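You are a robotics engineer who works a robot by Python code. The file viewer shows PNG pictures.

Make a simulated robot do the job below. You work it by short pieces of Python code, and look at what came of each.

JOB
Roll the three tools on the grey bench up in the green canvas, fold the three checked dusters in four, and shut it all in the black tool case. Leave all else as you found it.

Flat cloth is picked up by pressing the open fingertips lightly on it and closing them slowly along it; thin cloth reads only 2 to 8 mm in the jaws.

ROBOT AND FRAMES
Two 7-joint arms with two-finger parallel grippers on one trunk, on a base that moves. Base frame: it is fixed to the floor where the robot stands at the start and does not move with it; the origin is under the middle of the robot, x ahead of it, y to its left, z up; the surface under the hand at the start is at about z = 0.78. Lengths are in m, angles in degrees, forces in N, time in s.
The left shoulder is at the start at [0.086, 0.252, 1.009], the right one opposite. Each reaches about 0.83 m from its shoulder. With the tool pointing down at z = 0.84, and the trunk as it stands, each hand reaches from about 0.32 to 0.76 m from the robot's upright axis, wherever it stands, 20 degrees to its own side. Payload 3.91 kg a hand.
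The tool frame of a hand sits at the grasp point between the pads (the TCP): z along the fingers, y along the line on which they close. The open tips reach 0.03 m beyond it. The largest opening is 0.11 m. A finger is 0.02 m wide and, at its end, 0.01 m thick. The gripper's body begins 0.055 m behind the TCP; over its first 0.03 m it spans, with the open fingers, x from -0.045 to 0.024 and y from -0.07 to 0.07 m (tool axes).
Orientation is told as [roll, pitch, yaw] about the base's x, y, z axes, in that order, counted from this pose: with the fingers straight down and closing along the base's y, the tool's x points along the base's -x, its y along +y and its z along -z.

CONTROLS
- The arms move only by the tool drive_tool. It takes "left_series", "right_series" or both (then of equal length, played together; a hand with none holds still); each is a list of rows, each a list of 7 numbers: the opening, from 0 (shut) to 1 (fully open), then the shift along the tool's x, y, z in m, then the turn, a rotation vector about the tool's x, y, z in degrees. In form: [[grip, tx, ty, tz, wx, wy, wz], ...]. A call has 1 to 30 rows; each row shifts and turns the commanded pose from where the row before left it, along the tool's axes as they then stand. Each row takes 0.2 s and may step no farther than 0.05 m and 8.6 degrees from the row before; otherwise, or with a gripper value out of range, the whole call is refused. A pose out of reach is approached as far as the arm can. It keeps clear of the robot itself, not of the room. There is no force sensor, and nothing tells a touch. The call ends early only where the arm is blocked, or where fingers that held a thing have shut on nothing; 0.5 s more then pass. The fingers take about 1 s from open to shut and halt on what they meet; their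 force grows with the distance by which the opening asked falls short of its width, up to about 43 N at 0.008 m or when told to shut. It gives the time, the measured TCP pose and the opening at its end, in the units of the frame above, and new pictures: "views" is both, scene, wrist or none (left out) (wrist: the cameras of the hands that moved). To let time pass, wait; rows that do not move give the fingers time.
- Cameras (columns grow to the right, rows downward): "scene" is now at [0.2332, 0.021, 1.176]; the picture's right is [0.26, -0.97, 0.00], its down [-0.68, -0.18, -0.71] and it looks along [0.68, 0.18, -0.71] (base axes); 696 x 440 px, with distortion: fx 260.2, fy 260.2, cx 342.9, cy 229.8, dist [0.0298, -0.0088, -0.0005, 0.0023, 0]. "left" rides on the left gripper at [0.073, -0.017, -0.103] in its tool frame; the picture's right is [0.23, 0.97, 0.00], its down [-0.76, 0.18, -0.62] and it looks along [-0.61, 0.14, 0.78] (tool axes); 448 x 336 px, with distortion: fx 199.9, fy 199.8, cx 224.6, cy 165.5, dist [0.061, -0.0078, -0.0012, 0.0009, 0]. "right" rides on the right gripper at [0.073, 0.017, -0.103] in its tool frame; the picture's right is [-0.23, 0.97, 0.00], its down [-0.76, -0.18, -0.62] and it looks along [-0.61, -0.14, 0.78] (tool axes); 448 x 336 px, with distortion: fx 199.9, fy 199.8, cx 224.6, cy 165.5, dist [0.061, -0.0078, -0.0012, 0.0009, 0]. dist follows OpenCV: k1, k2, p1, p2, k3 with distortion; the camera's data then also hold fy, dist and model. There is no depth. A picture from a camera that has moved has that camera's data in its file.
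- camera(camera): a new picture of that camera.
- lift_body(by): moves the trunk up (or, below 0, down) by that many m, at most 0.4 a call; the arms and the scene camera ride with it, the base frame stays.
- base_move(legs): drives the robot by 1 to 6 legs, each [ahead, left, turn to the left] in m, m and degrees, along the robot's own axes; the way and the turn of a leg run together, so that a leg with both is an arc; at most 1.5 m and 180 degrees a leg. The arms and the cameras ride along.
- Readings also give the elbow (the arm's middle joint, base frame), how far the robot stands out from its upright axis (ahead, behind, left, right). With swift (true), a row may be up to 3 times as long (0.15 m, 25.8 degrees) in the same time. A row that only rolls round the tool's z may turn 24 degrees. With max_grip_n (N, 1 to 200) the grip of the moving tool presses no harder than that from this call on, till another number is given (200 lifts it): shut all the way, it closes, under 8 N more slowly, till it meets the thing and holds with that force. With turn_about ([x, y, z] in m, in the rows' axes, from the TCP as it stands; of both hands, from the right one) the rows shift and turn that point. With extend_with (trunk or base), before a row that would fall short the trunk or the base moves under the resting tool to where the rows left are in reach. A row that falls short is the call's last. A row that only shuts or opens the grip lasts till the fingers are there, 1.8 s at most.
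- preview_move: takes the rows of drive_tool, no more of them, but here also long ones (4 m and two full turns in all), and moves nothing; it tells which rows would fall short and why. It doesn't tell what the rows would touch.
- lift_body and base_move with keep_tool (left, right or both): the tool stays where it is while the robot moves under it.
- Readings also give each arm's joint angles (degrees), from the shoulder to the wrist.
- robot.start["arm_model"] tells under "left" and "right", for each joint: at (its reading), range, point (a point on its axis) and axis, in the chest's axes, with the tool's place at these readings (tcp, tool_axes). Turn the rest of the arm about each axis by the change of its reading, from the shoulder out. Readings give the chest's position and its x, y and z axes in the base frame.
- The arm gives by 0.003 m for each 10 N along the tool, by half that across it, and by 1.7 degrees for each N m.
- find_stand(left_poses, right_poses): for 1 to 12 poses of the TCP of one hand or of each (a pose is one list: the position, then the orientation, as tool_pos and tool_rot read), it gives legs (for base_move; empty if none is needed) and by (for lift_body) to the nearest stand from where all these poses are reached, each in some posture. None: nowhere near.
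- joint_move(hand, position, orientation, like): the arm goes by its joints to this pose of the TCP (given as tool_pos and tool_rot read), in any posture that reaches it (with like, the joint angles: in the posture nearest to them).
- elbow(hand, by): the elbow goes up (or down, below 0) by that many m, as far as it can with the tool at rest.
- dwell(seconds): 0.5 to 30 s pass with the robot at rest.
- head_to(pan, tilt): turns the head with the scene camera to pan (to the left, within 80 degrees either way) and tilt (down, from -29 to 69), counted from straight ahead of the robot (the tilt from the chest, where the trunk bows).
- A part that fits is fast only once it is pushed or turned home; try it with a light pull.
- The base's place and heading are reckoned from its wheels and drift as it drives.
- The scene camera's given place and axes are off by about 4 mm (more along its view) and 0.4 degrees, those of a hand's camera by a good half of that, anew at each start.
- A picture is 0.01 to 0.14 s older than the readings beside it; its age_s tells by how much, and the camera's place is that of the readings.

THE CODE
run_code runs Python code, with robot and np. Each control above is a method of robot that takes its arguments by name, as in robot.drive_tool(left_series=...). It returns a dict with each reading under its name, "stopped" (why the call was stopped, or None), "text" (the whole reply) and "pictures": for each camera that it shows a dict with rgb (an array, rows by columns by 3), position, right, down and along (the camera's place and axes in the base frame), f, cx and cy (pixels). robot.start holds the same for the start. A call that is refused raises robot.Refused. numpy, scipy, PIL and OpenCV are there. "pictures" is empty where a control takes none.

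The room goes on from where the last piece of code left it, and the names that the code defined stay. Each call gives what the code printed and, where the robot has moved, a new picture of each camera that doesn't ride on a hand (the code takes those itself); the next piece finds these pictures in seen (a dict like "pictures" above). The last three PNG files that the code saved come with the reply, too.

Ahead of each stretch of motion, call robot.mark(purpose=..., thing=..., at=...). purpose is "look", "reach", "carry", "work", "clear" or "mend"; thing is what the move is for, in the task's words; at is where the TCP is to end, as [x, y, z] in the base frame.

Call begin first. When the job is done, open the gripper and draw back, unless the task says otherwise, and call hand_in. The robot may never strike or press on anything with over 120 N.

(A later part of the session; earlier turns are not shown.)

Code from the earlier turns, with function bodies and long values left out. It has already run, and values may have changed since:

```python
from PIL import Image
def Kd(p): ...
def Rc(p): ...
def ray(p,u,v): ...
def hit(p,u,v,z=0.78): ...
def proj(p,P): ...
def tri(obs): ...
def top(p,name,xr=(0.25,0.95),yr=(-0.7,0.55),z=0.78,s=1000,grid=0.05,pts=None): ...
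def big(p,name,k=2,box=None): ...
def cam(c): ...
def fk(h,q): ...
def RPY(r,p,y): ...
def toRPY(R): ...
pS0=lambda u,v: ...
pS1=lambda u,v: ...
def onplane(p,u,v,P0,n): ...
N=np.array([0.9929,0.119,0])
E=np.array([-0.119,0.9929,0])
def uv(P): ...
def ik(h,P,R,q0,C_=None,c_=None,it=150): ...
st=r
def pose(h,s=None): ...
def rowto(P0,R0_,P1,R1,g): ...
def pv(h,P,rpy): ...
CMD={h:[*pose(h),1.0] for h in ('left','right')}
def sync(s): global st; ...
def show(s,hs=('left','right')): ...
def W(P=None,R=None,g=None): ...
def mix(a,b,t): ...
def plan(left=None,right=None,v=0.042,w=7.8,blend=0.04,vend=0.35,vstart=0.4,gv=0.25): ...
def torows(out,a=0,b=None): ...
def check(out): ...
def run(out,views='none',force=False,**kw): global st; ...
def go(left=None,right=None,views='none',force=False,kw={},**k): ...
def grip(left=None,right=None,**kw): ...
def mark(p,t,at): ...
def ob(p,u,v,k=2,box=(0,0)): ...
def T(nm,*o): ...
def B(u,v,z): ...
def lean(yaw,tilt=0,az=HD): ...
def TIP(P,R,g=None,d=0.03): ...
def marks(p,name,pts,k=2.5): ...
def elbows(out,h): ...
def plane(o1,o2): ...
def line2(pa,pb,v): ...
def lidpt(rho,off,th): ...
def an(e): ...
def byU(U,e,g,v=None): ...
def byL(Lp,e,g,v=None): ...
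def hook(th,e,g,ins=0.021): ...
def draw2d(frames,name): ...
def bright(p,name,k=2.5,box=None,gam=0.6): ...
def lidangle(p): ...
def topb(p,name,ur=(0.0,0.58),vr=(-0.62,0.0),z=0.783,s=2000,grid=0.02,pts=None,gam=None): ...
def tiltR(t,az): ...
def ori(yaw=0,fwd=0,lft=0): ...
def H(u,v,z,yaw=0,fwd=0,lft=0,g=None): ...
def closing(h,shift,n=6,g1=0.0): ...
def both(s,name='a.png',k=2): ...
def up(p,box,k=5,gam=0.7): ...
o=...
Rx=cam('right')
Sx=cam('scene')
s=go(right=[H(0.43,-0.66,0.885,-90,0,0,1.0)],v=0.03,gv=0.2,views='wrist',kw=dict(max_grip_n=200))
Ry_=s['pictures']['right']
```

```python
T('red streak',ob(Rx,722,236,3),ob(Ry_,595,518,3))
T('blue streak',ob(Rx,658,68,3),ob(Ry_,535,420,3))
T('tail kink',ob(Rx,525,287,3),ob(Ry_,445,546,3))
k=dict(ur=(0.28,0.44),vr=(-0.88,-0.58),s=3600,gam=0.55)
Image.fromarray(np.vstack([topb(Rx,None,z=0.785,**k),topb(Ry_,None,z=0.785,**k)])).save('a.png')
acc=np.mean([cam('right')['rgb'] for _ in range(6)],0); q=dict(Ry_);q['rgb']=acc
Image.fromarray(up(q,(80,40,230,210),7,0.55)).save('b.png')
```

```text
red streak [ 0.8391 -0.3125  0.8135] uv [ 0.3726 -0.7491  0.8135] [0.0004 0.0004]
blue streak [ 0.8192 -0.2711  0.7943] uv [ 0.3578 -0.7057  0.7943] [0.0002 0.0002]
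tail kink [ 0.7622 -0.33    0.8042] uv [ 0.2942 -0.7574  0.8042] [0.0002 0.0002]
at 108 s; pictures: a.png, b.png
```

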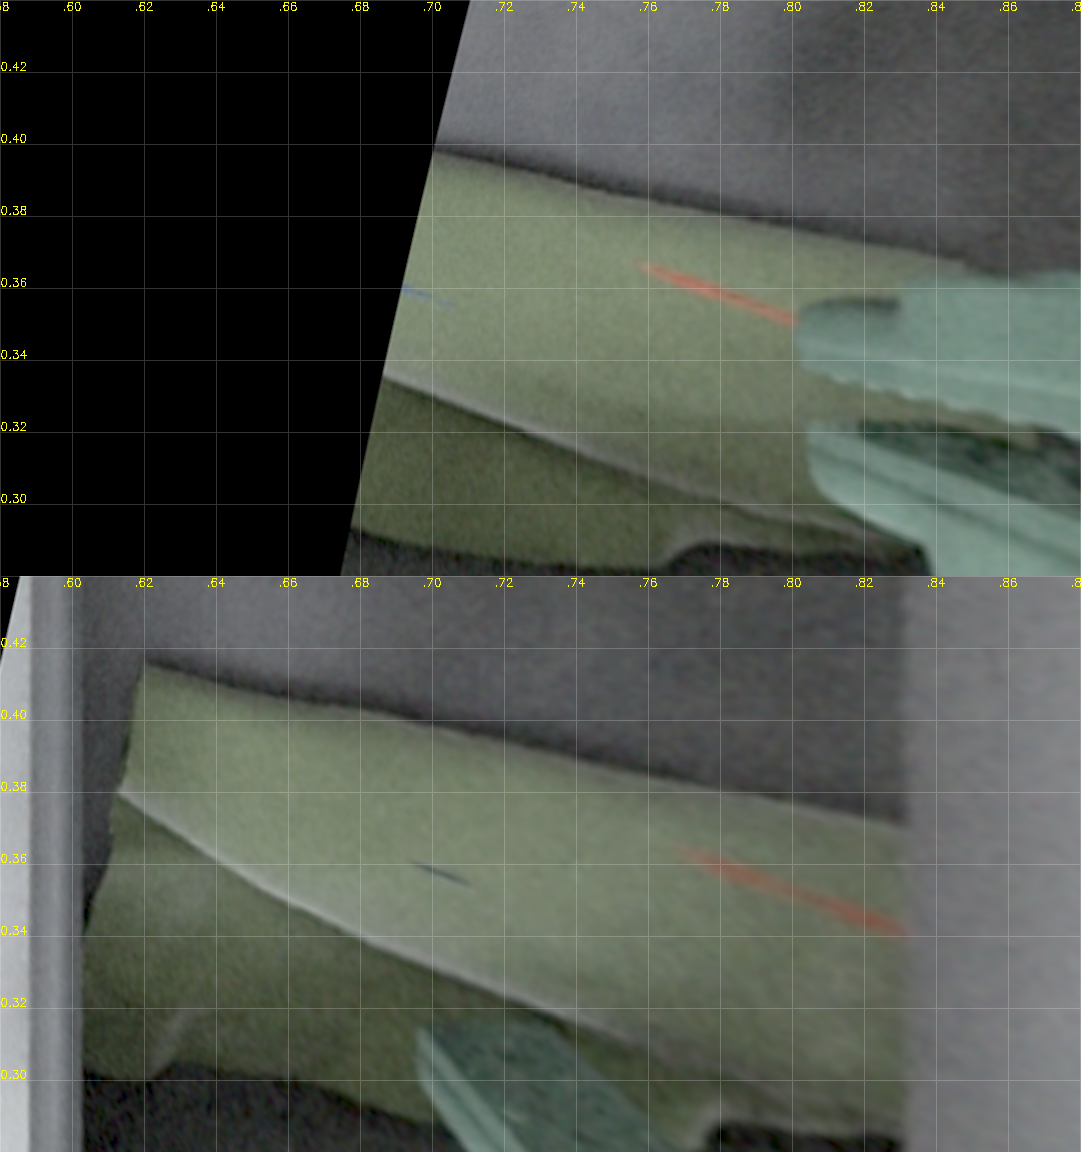

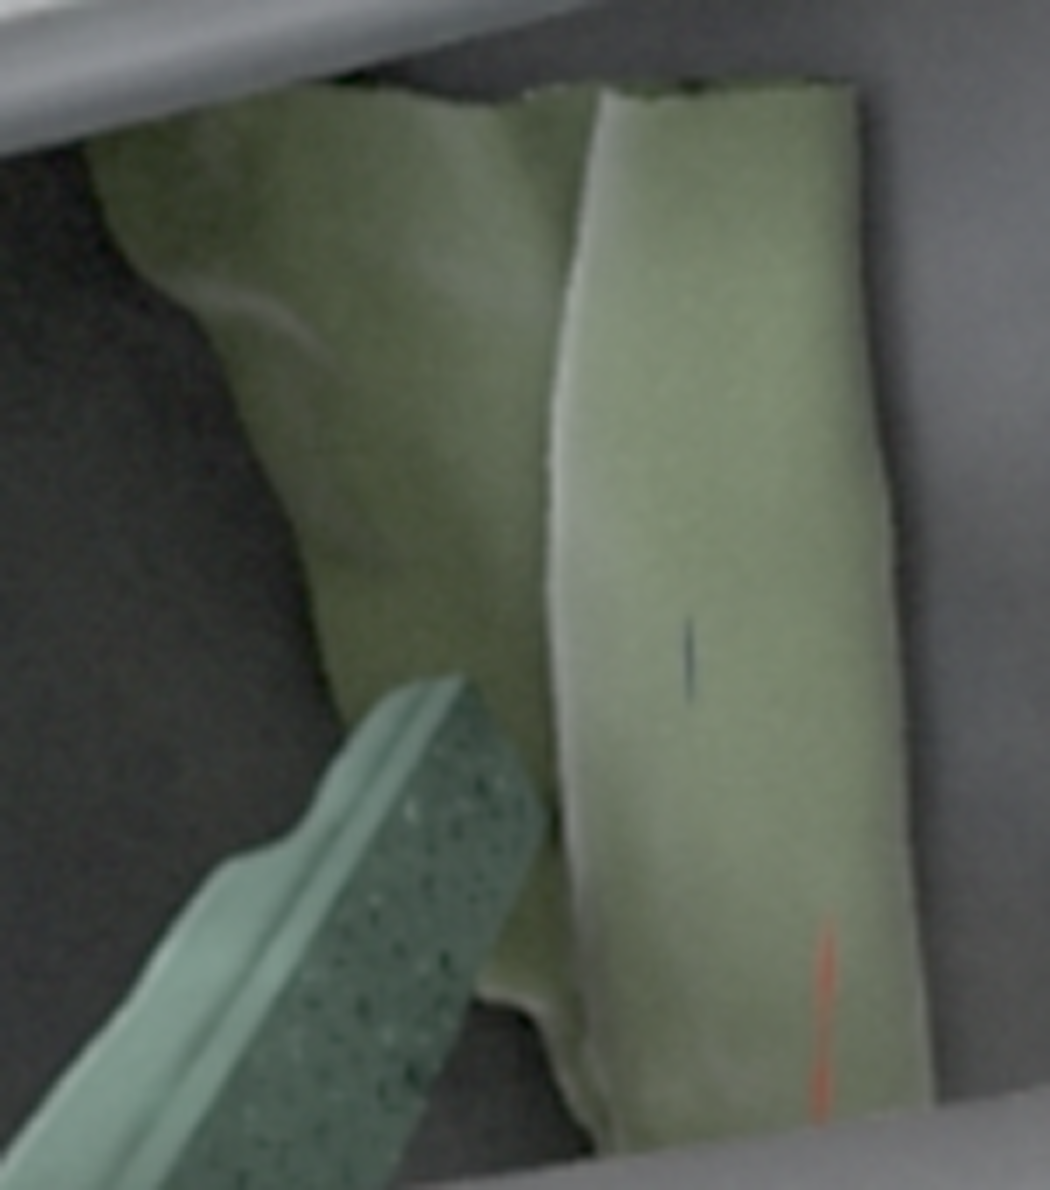

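```python
def corner(u,z,v,f=-20,g=0.0):
    Rr_=ori(-90,f); t=np.radians(-f); return TIP(B(u+0.01*np.cos(t),v,z-0.01*np.sin(t)),Rr_,g)
mark('mend','canvas roll',corner(0.342,0.809,-0.745)[0])
o=plan(right=[corner(0.408,0.83,-0.745,-10,0.0),corner(0.402,0.7935,-0.745,-14)],v=0.025,blend=0.015,vend=0.25)
print(check(o)); s=run(o,views='wrist'); Ra=s['pictures']['right']
o=plan(right=[corner(0.388,0.7945,-0.745,-16),corner(0.374,0.803,-0.745,-18),corner(0.36,0.8075,-0.745,-20),corner(0.342,0.809,-0.745,-21)],v=0.009,blend=0.006)
print(check(o)); s=run(o,views='wrist'); Rb=s['pictures']['right']
Image.fromarray(np.hstack([up(p,(60,0,340,220),3.2,0.55) for p in (Ra,Rb)])).save('a.png')
```

```text
every row is in reach
t 109.7 stopped None
  right [0.8847, -0.3029, 0.82] [-14.0, 0.1, -83.1] gap 0.0 q [126.4, 40.9, -94.7, 41.3, -86.3, 102.1, -89.5] err [ 0.0001 -0.     -0.0002]
every row is in reach
t 111.5 stopped None
  right [0.8286, -0.3101, 0.8344] [-20.8, 0.1, -83.1] gap 0.0 q [129.0, 50.2, -97.1, 58.5, -82.6, 108.3, -81.5] err [ 0.0004 -0.0005  0.001 ]
at 112 s; pictures: scene, a.png
```

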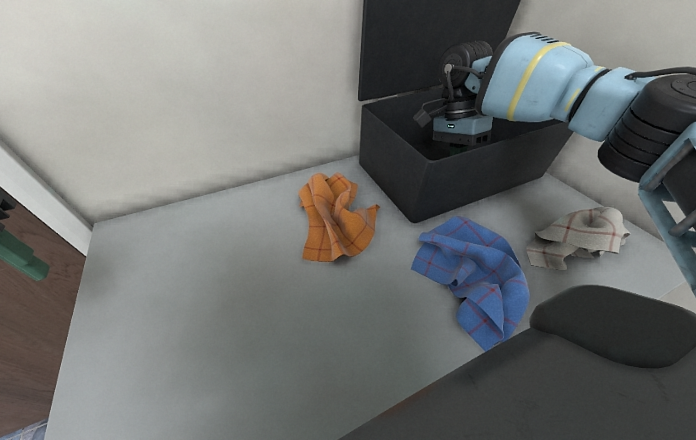

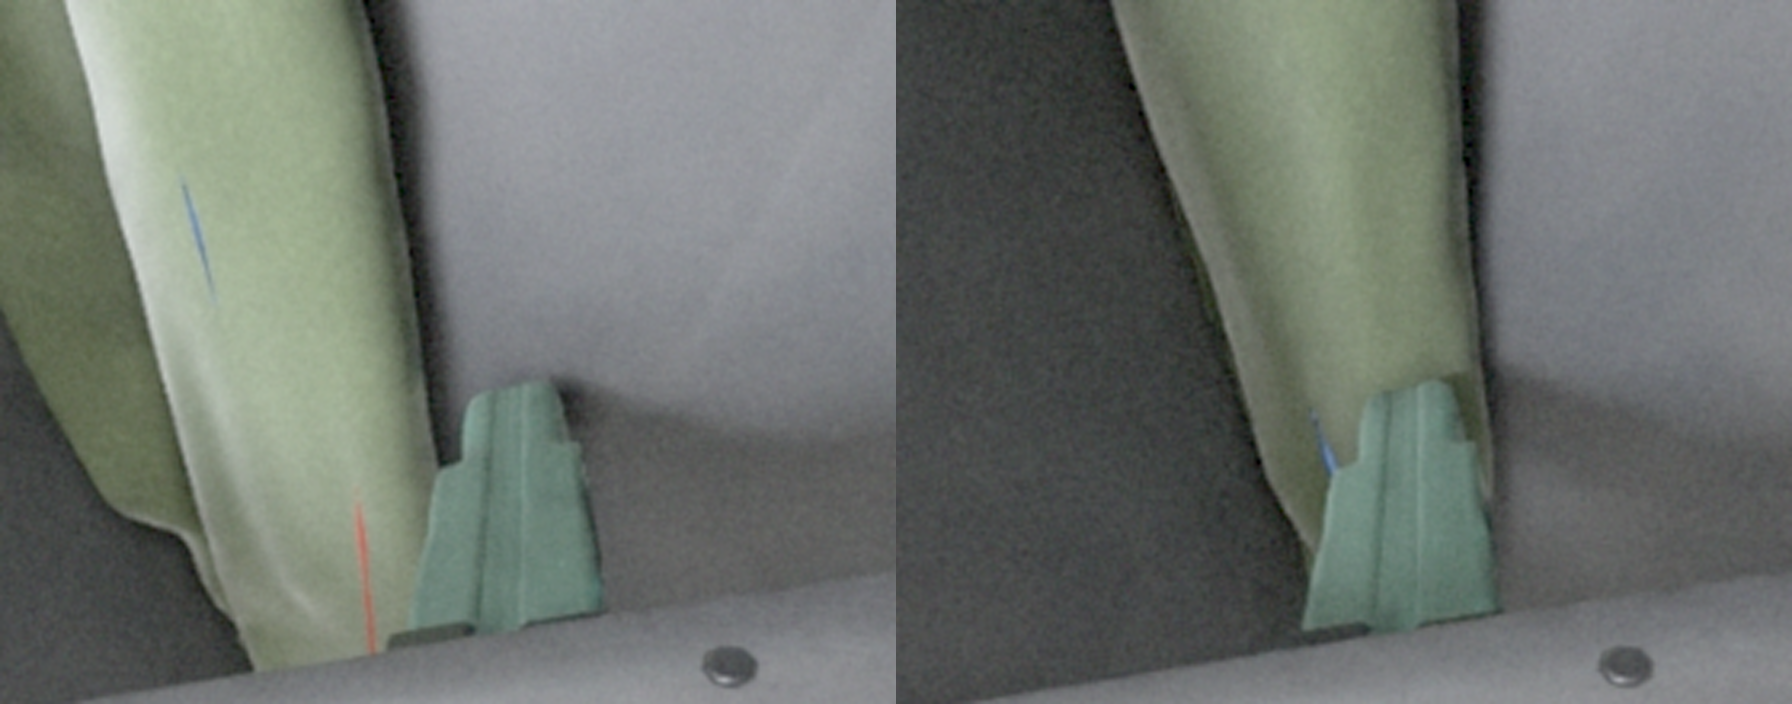

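```python
mark('clear','canvas roll',H(0.39,-0.645,0.92,-90)[0])
s=go(right=[corner(0.35,0.84,-0.745,-18),H(0.39,-0.70,0.90,-90,-6),H(0.39,-0.655,0.93,-90,-3,0,0.6)],v=0.03,blend=0.02,views='wrist')
Rz=s['pictures']['right']; bright(Rz,'a.png',3,None,0.55)
topb(Rz,'c.png',ur=(0.26,0.44),vr=(-0.92,-0.57),z=0.80,s=3600,gam=0.55)
```

```text
t 113.8 stopped None
  right [0.8472, -0.2161, 0.9602] [-3.2, -0.2, -83.1] gap 0.0663 q [142.1, 48.5, -92.2, 72.6, -81.2, 106.1, -64.8] err [0.0005 0.0007 0.0002]
at 114 s; pictures: scene, a.png, c.png
```

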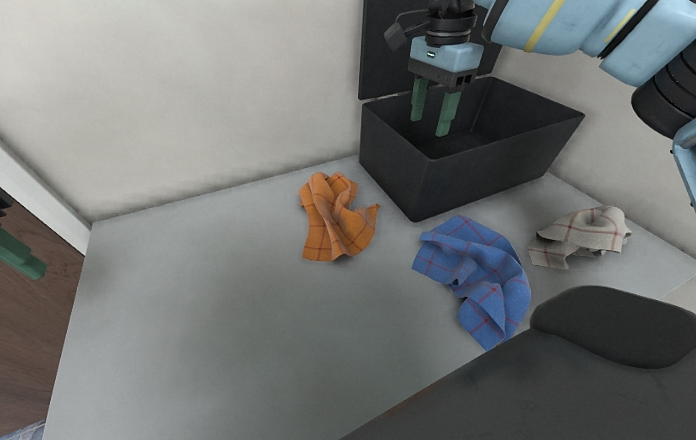

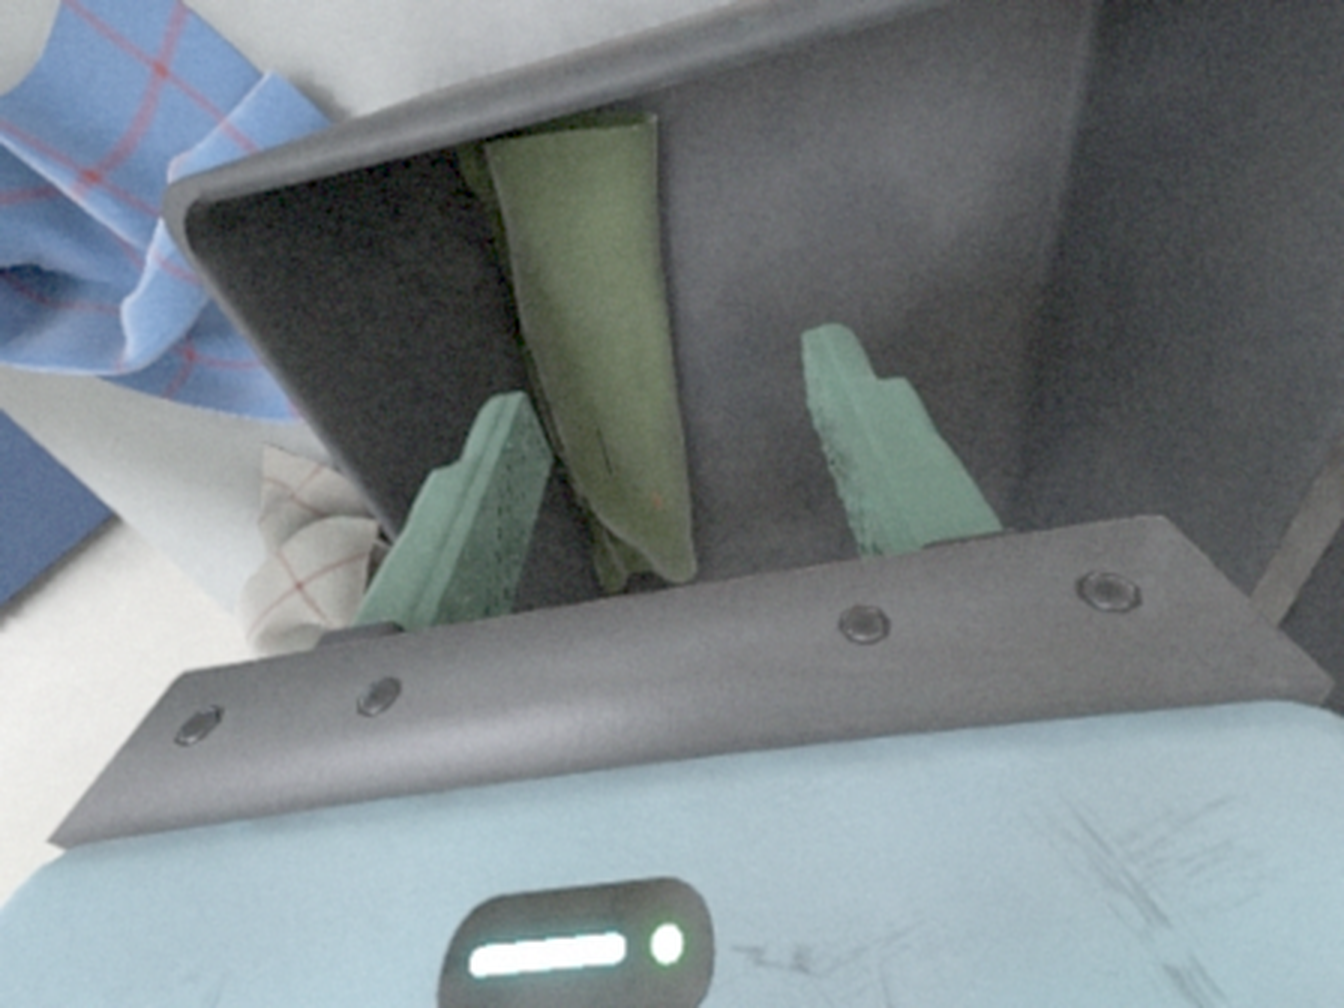

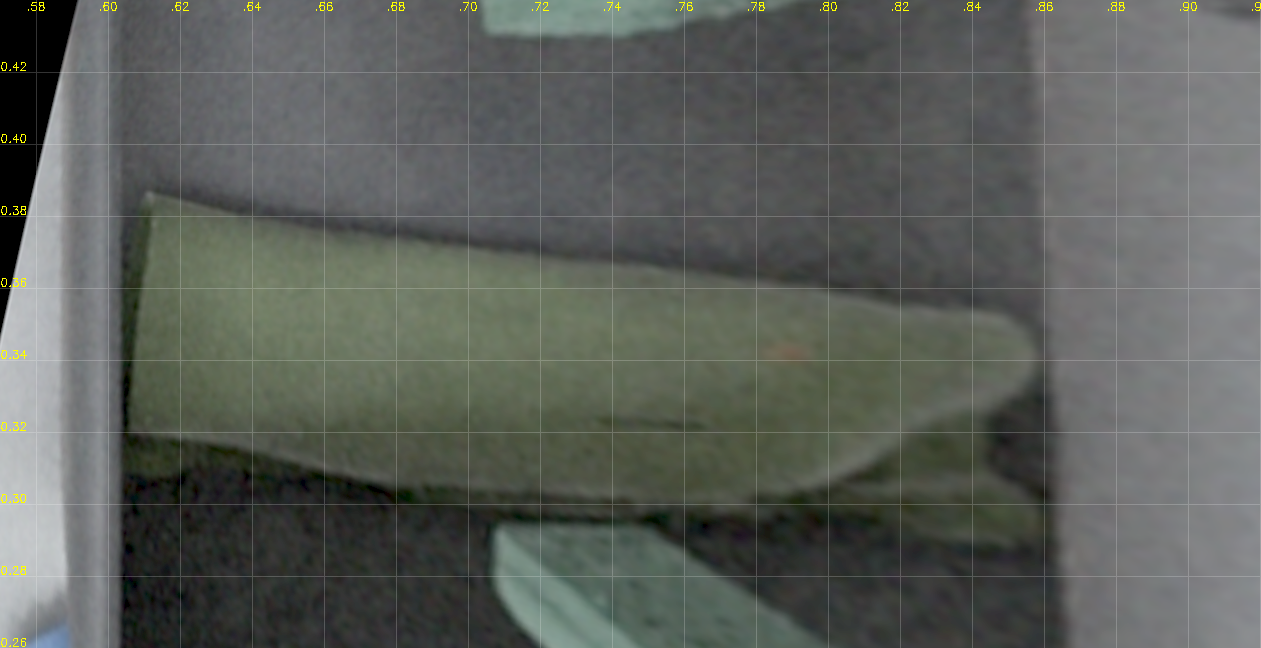

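```python
def avg(c,n=6):
    ps=[cam(c) for _ in range(n)]; q=dict(ps[0]); q['rgb']=np.mean([p['rgb'] for p in ps],0).round().astype(np.uint8); return q
Rz=avg('right',10); S9=avg('scene',6)
Image.fromarray(np.hstack([up(Rz,(140,25,240,110),8,0.5),up(Rz,(160,120,260,205),8,0.5)])).save('a.png')
big(S9,'b.png',9,(280,155,400,280))
topb(S9,'c.png',ur=(0.02,0.58),vr=(-1.0,-0.30),z=0.783,s=2000)
```

```text
at 114 s; pictures: a.png, b.png, c.png
```

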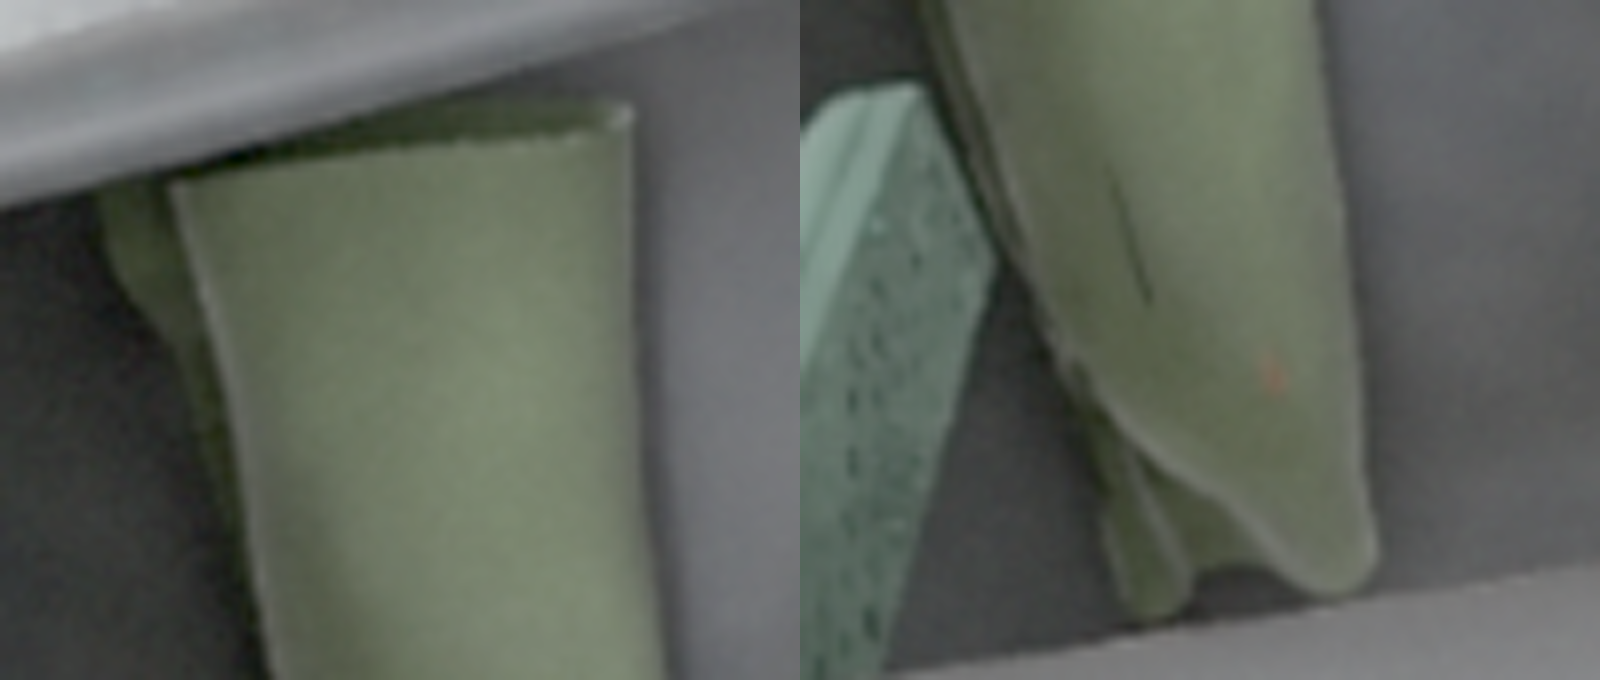

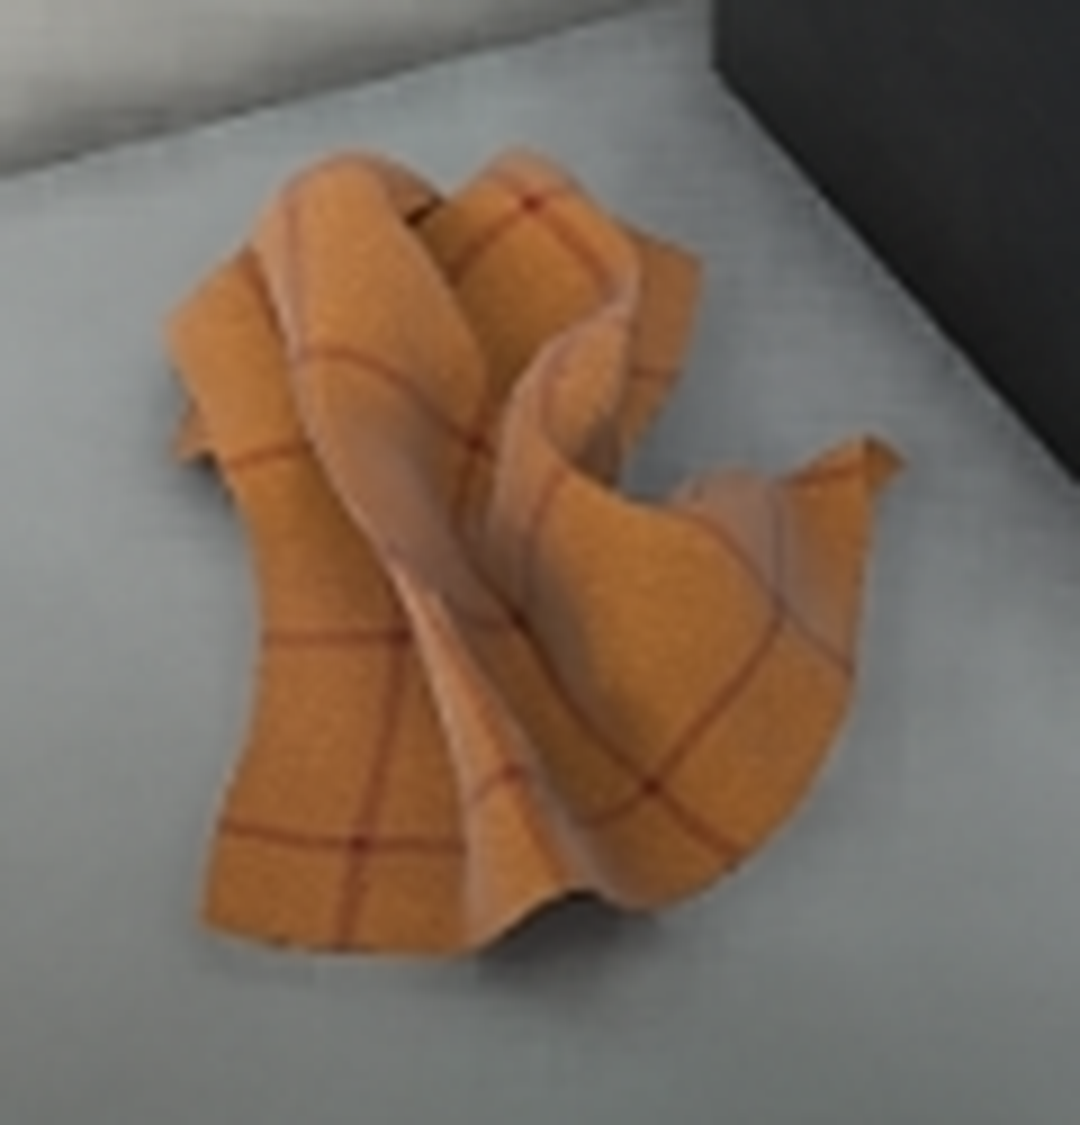

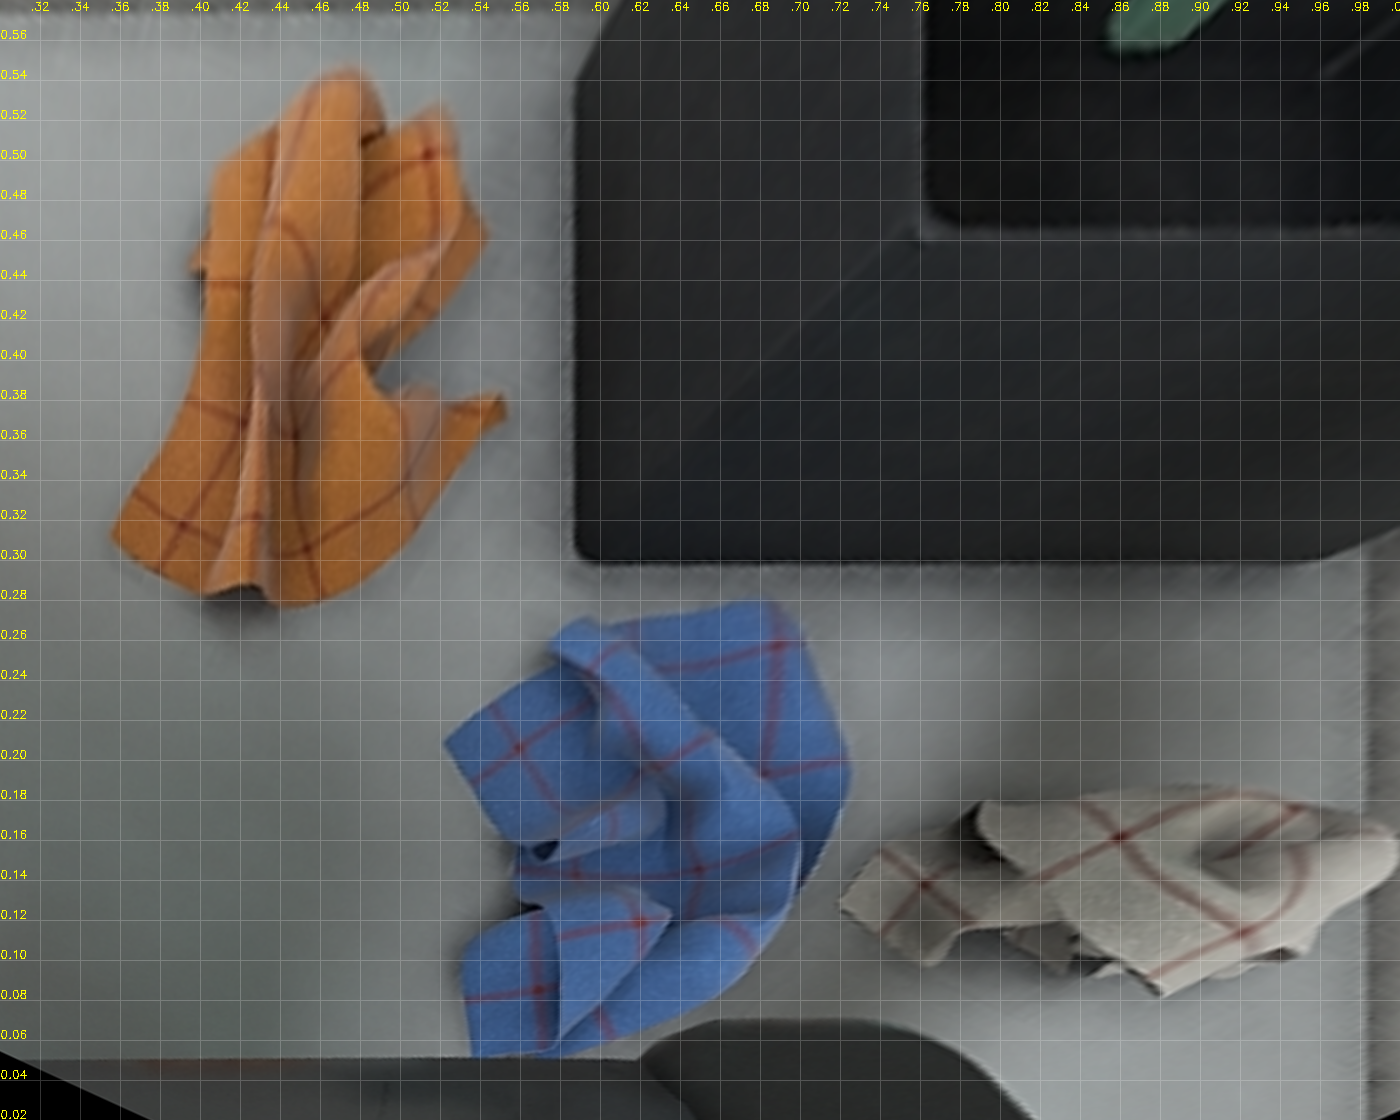

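```python
mark('reach','orange duster',H(0.316,-0.372,0.825,12)[0])
o=plan(left=[H(0.325,-0.2,0.88,6),H(0.316,-0.372,0.825,12,0,0,0.3)],right=[H(0.39,-0.65,0.965,-75,3),H(0.385,-0.595,0.97,-45,6,0,0.32)],blend=0.06)
print(check(o)); s=run(o,views='wrist')
La=s['pictures']['left'];Ra=s['pictures']['right']; both(s)
k=dict(ur=(0.24,0.50),vr=(-0.60,-0.32),z=0.784,s=3000)
Image.fromarray(np.hstack([topb(p,None,**k) for p in (La,Ra)])).save('b.png')
```

```text
every row is in reach
t 116.2 stopped None
  left [0.7381, 0.055, 0.8546] [0.0, 0.1, 18.7] gap 0.033 q [133.5, -5.8, -95.0, 70.2, -80.2, 87.4, -92.7] err [ 0.0001 -0.0002 -0.0004]
  right [0.8308, -0.1579, 0.9992] [4.3, -4.3, -38.4] gap 0.0352 q [143.6, 48.3, -86.7, 84.5, -82.9, 103.3, -97.6] err [ 0.0008  0.0004 -0.0006]
at 116 s; pictures: scene, a.png, b.png
```

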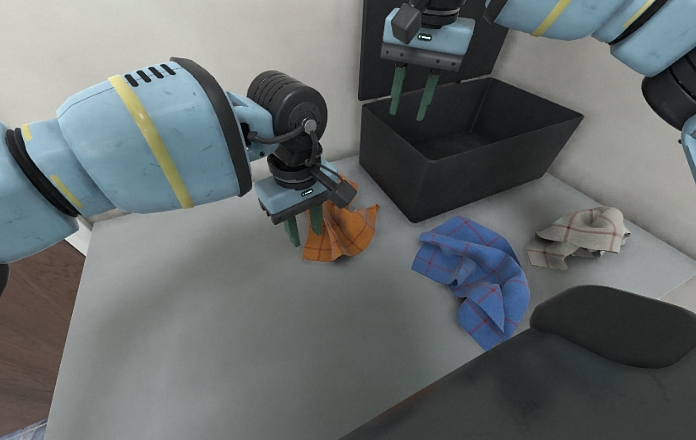

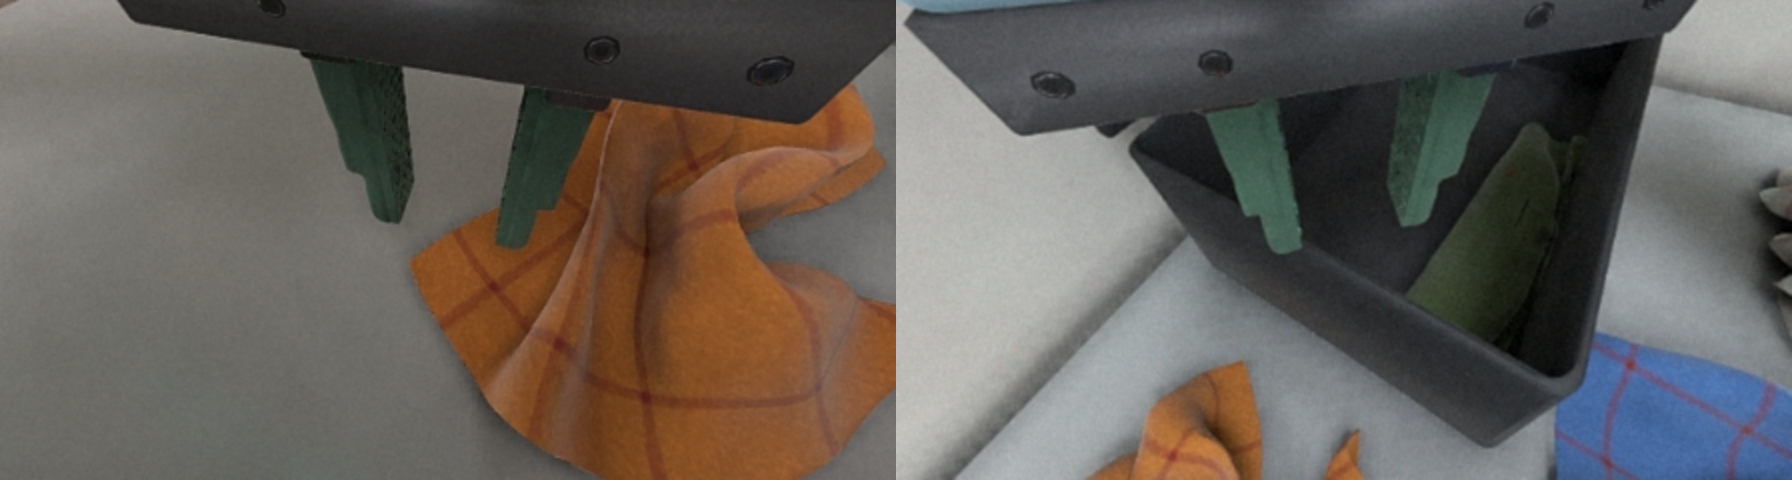

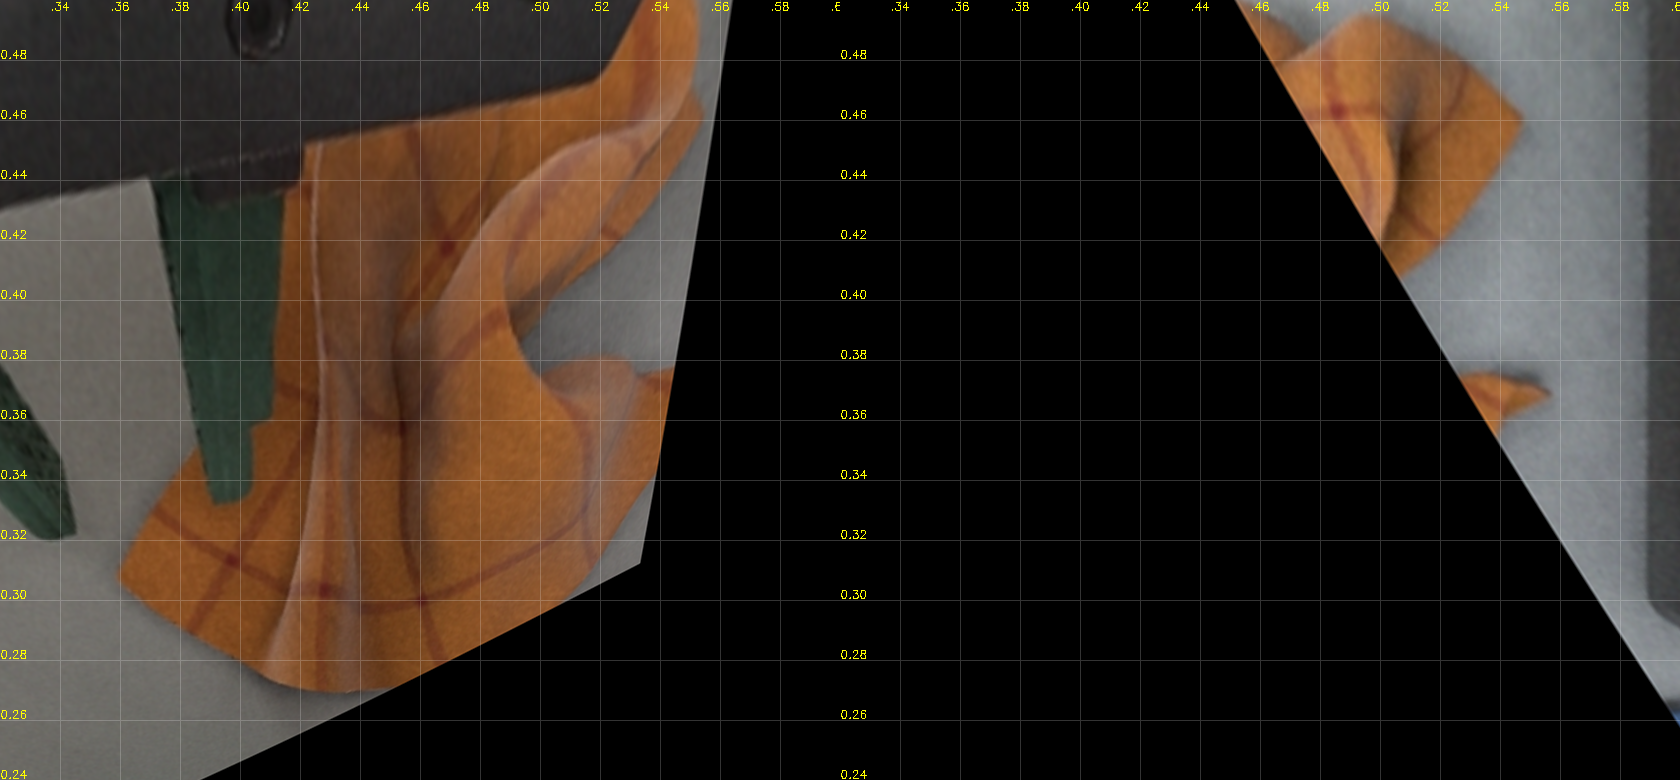

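```python
ZT={'left':0.781,'right':0.7785}
def yaw_for(d,near):
    y=np.degrees(np.arctan2(-d[0],d[1]))      # yaw at which tool y points along d (u,v)
    return min([y+180*k for k in range(-2,3)],key=lambda a:abs(a-near))
def pinch_pose(h,c,d,near,span=0.032,cover=0.005,z=None):
    d=np.array(d,float);d/=np.linalg.norm(d); m=np.array(c)+(cover+span/2)*d
    return H(m[0],m[1],ZT[h] if z is None else z,yaw_for(d,near),g=span/0.11),(d[0]*N+d[1]*E)*span/2
def press_close(sh,n=5,mn=0.0009):
    pre={h:max(0,0.0016-(st[h+'_tool_pos'][2]-CMD[h][0][2])) if st[h+'_tool_pos'][2]-CMD[h][0][2]<mn else 0 for h in sh}
    out={}
    for h in sh:
        dz=np.array([0,0,-min(pre[h],0.002)]); l=[[p+dz,R,g] for p,R,g in closing(h,sh[h],n)]
        out[h]=([[CMD[h][0]+dz,CMD[h][1],CMD[h][2]]] if any(pre.values()) else [])+l
    return run(out,views='wrist',max_grip_n=200)
p,shift=pinch_pose('left',(0.308,-0.359),(0.21,-0.977),0)
mark('reach','orange duster',p[0])
s=go(left=[p],v=0.022,vend=0.2,views='wrist'); both(s,'a.png')
s=press_close({'left':shift}); both(s,'b.png')
```

```text
t 117.6 stopped None
  left [0.7357, 0.0474, 0.8135] [-0.3, 0.1, 18.7] gap 0.0302 q [129.7, -6.9, -97.3, 70.1, -83.0, 83.9, -91.9] err [0.0003 0.0001 0.0025]
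t 119.1 stopped None
  left [0.7405, 0.0332, 0.8134] [-0.2, 0.0, 18.9] gap 0.0025 q [129.4, -10.0, -97.2, 65.5, -82.9, 84.4, -93.1] err [-0.0001  0.001   0.0024]
at 119 s; pictures: scene, a.png, b.png
```

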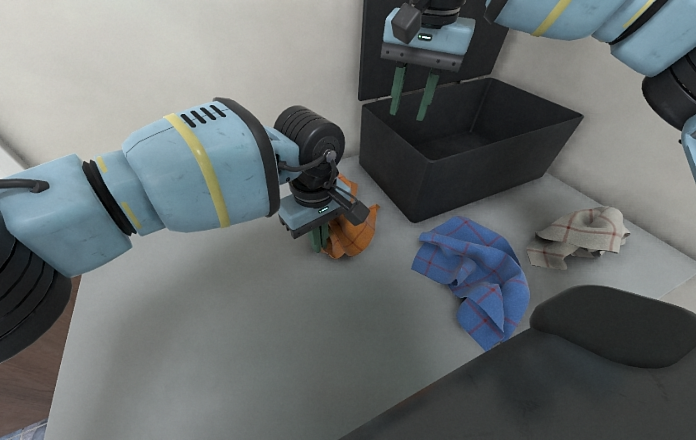

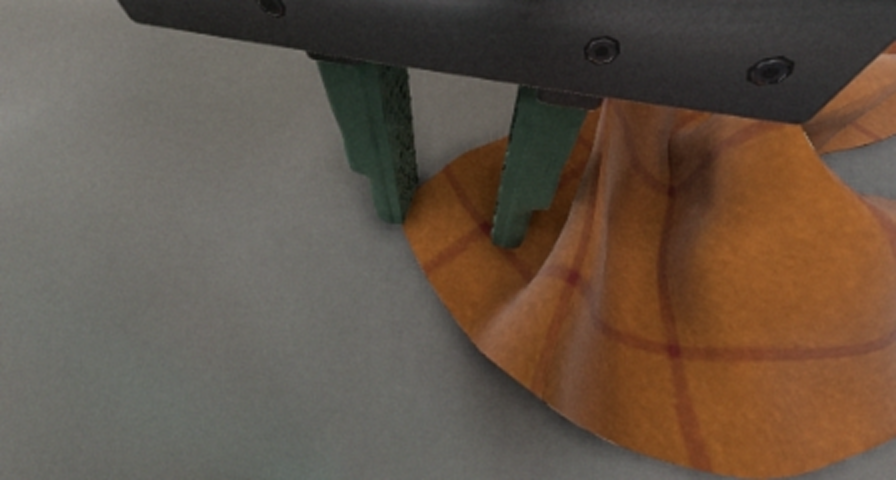

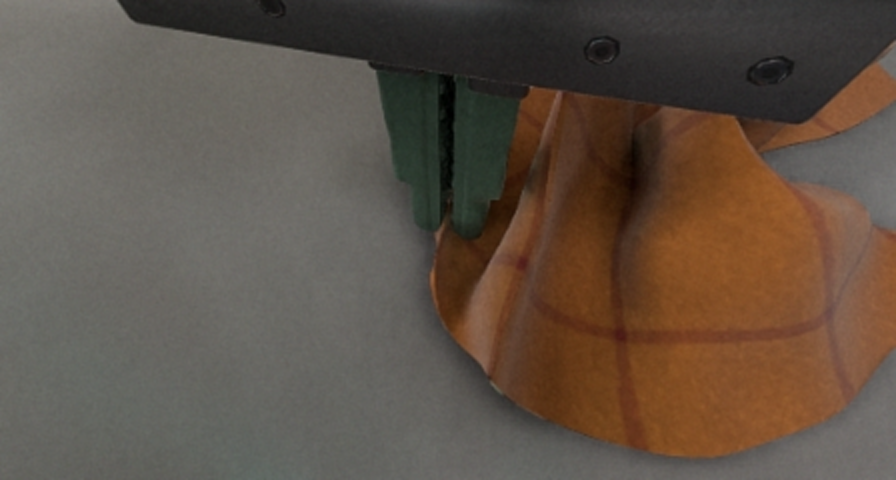

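```python
mark('carry','orange duster',H(0.26,-0.17,0.80,30)[0])
o=plan(left=[H(0.31,-0.38,0.80,14),H(0.285,-0.27,0.803,22),H(0.26,-0.17,0.80,30)],right=[None,H(0.375,-0.53,0.965,-35,3),H(0.37,-0.49,0.89,-30,0,0,0.32)],v=0.028,blend=0.03)
print(check(o)); s=run(o,views='wrist')
Sa=cam('scene');Ra=s['pictures']['right']; both(s)
k=dict(ur=(0.18,0.54),vr=(-0.54,-0.12),z=0.784,s=2200)
Image.fromarray(np.hstack([topb(p,None,**k) for p in (Sa,Ra)])).save('b.png')
```

```text
every row is in reach
t 121.6 stopped None
  left [0.6582, 0.2496, 0.8293] [0.0, -0.1, 36.9] gap 0.0022 q [135.6, 30.9, -100.2, 113.0, -83.8, 82.2, -69.1] err [-0.0002  0.0005 -0.0007]
  right [0.8064, -0.0557, 0.9191] [-0.1, -0.1, -23.2] gap 0.0352 q [136.0, 39.1, -88.8, 89.9, -81.7, 98.0, -98.4] err [ 0.0007 -0.0002 -0.0009]
at 122 s; pictures: scene, a.png, b.png
```

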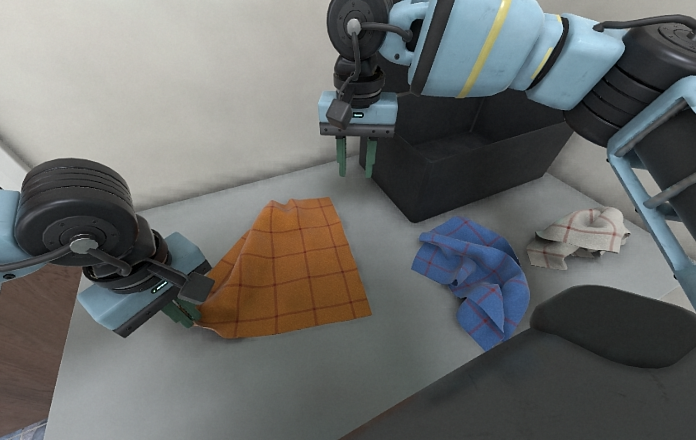

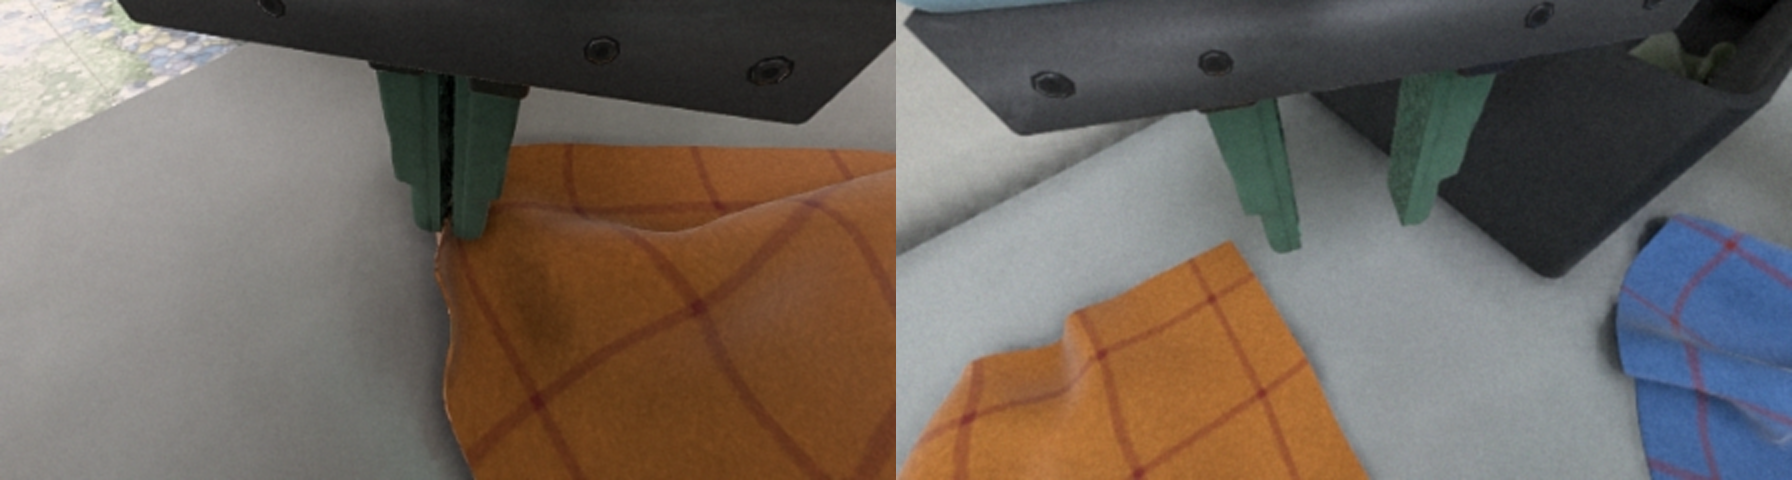

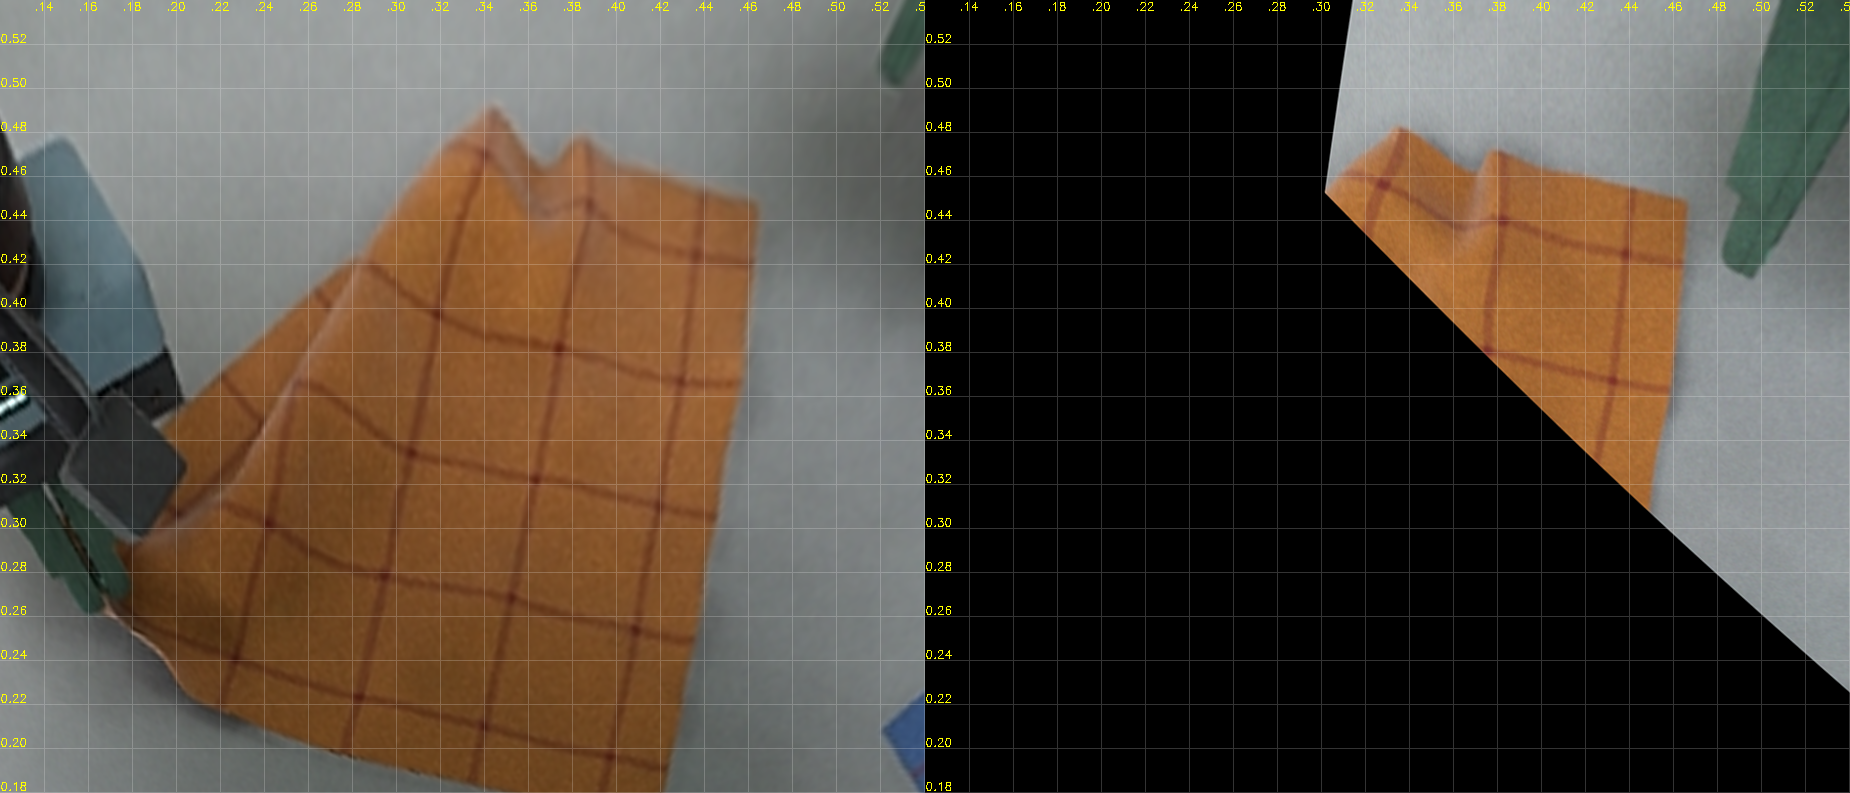

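```python
cB=uv(hit(Sa,371,316,0.783))[:2]; print(cB)
p,shift=pinch_pose('right',cB,(0.84,0.54),-45,z=0.825)
mark('reach','orange duster',p[0])
s=go(right=[p],views='wrist'); Ra=s['pictures']['right']; both(s)
topb(Ra,'b.png',ur=(cB[0]-0.05,cB[0]+0.07),vr=(cB[1]-0.06,cB[1]+0.08),z=0.781,s=5000,grid=0.01,pts=[cB])
```

```text
[ 0.1622 -0.4159]
t 123.6 stopped None
  right [0.6071, 0.0066, 0.8543] [0.0, 0.1, -50.4] gap 0.0323 q [132.1, 39.8, -90.9, 131.2, -83.5, 89.1, -31.3] err [ 0.0004 -0.0002 -0.0007]
at 124 s; pictures: scene, a.png, b.png
```

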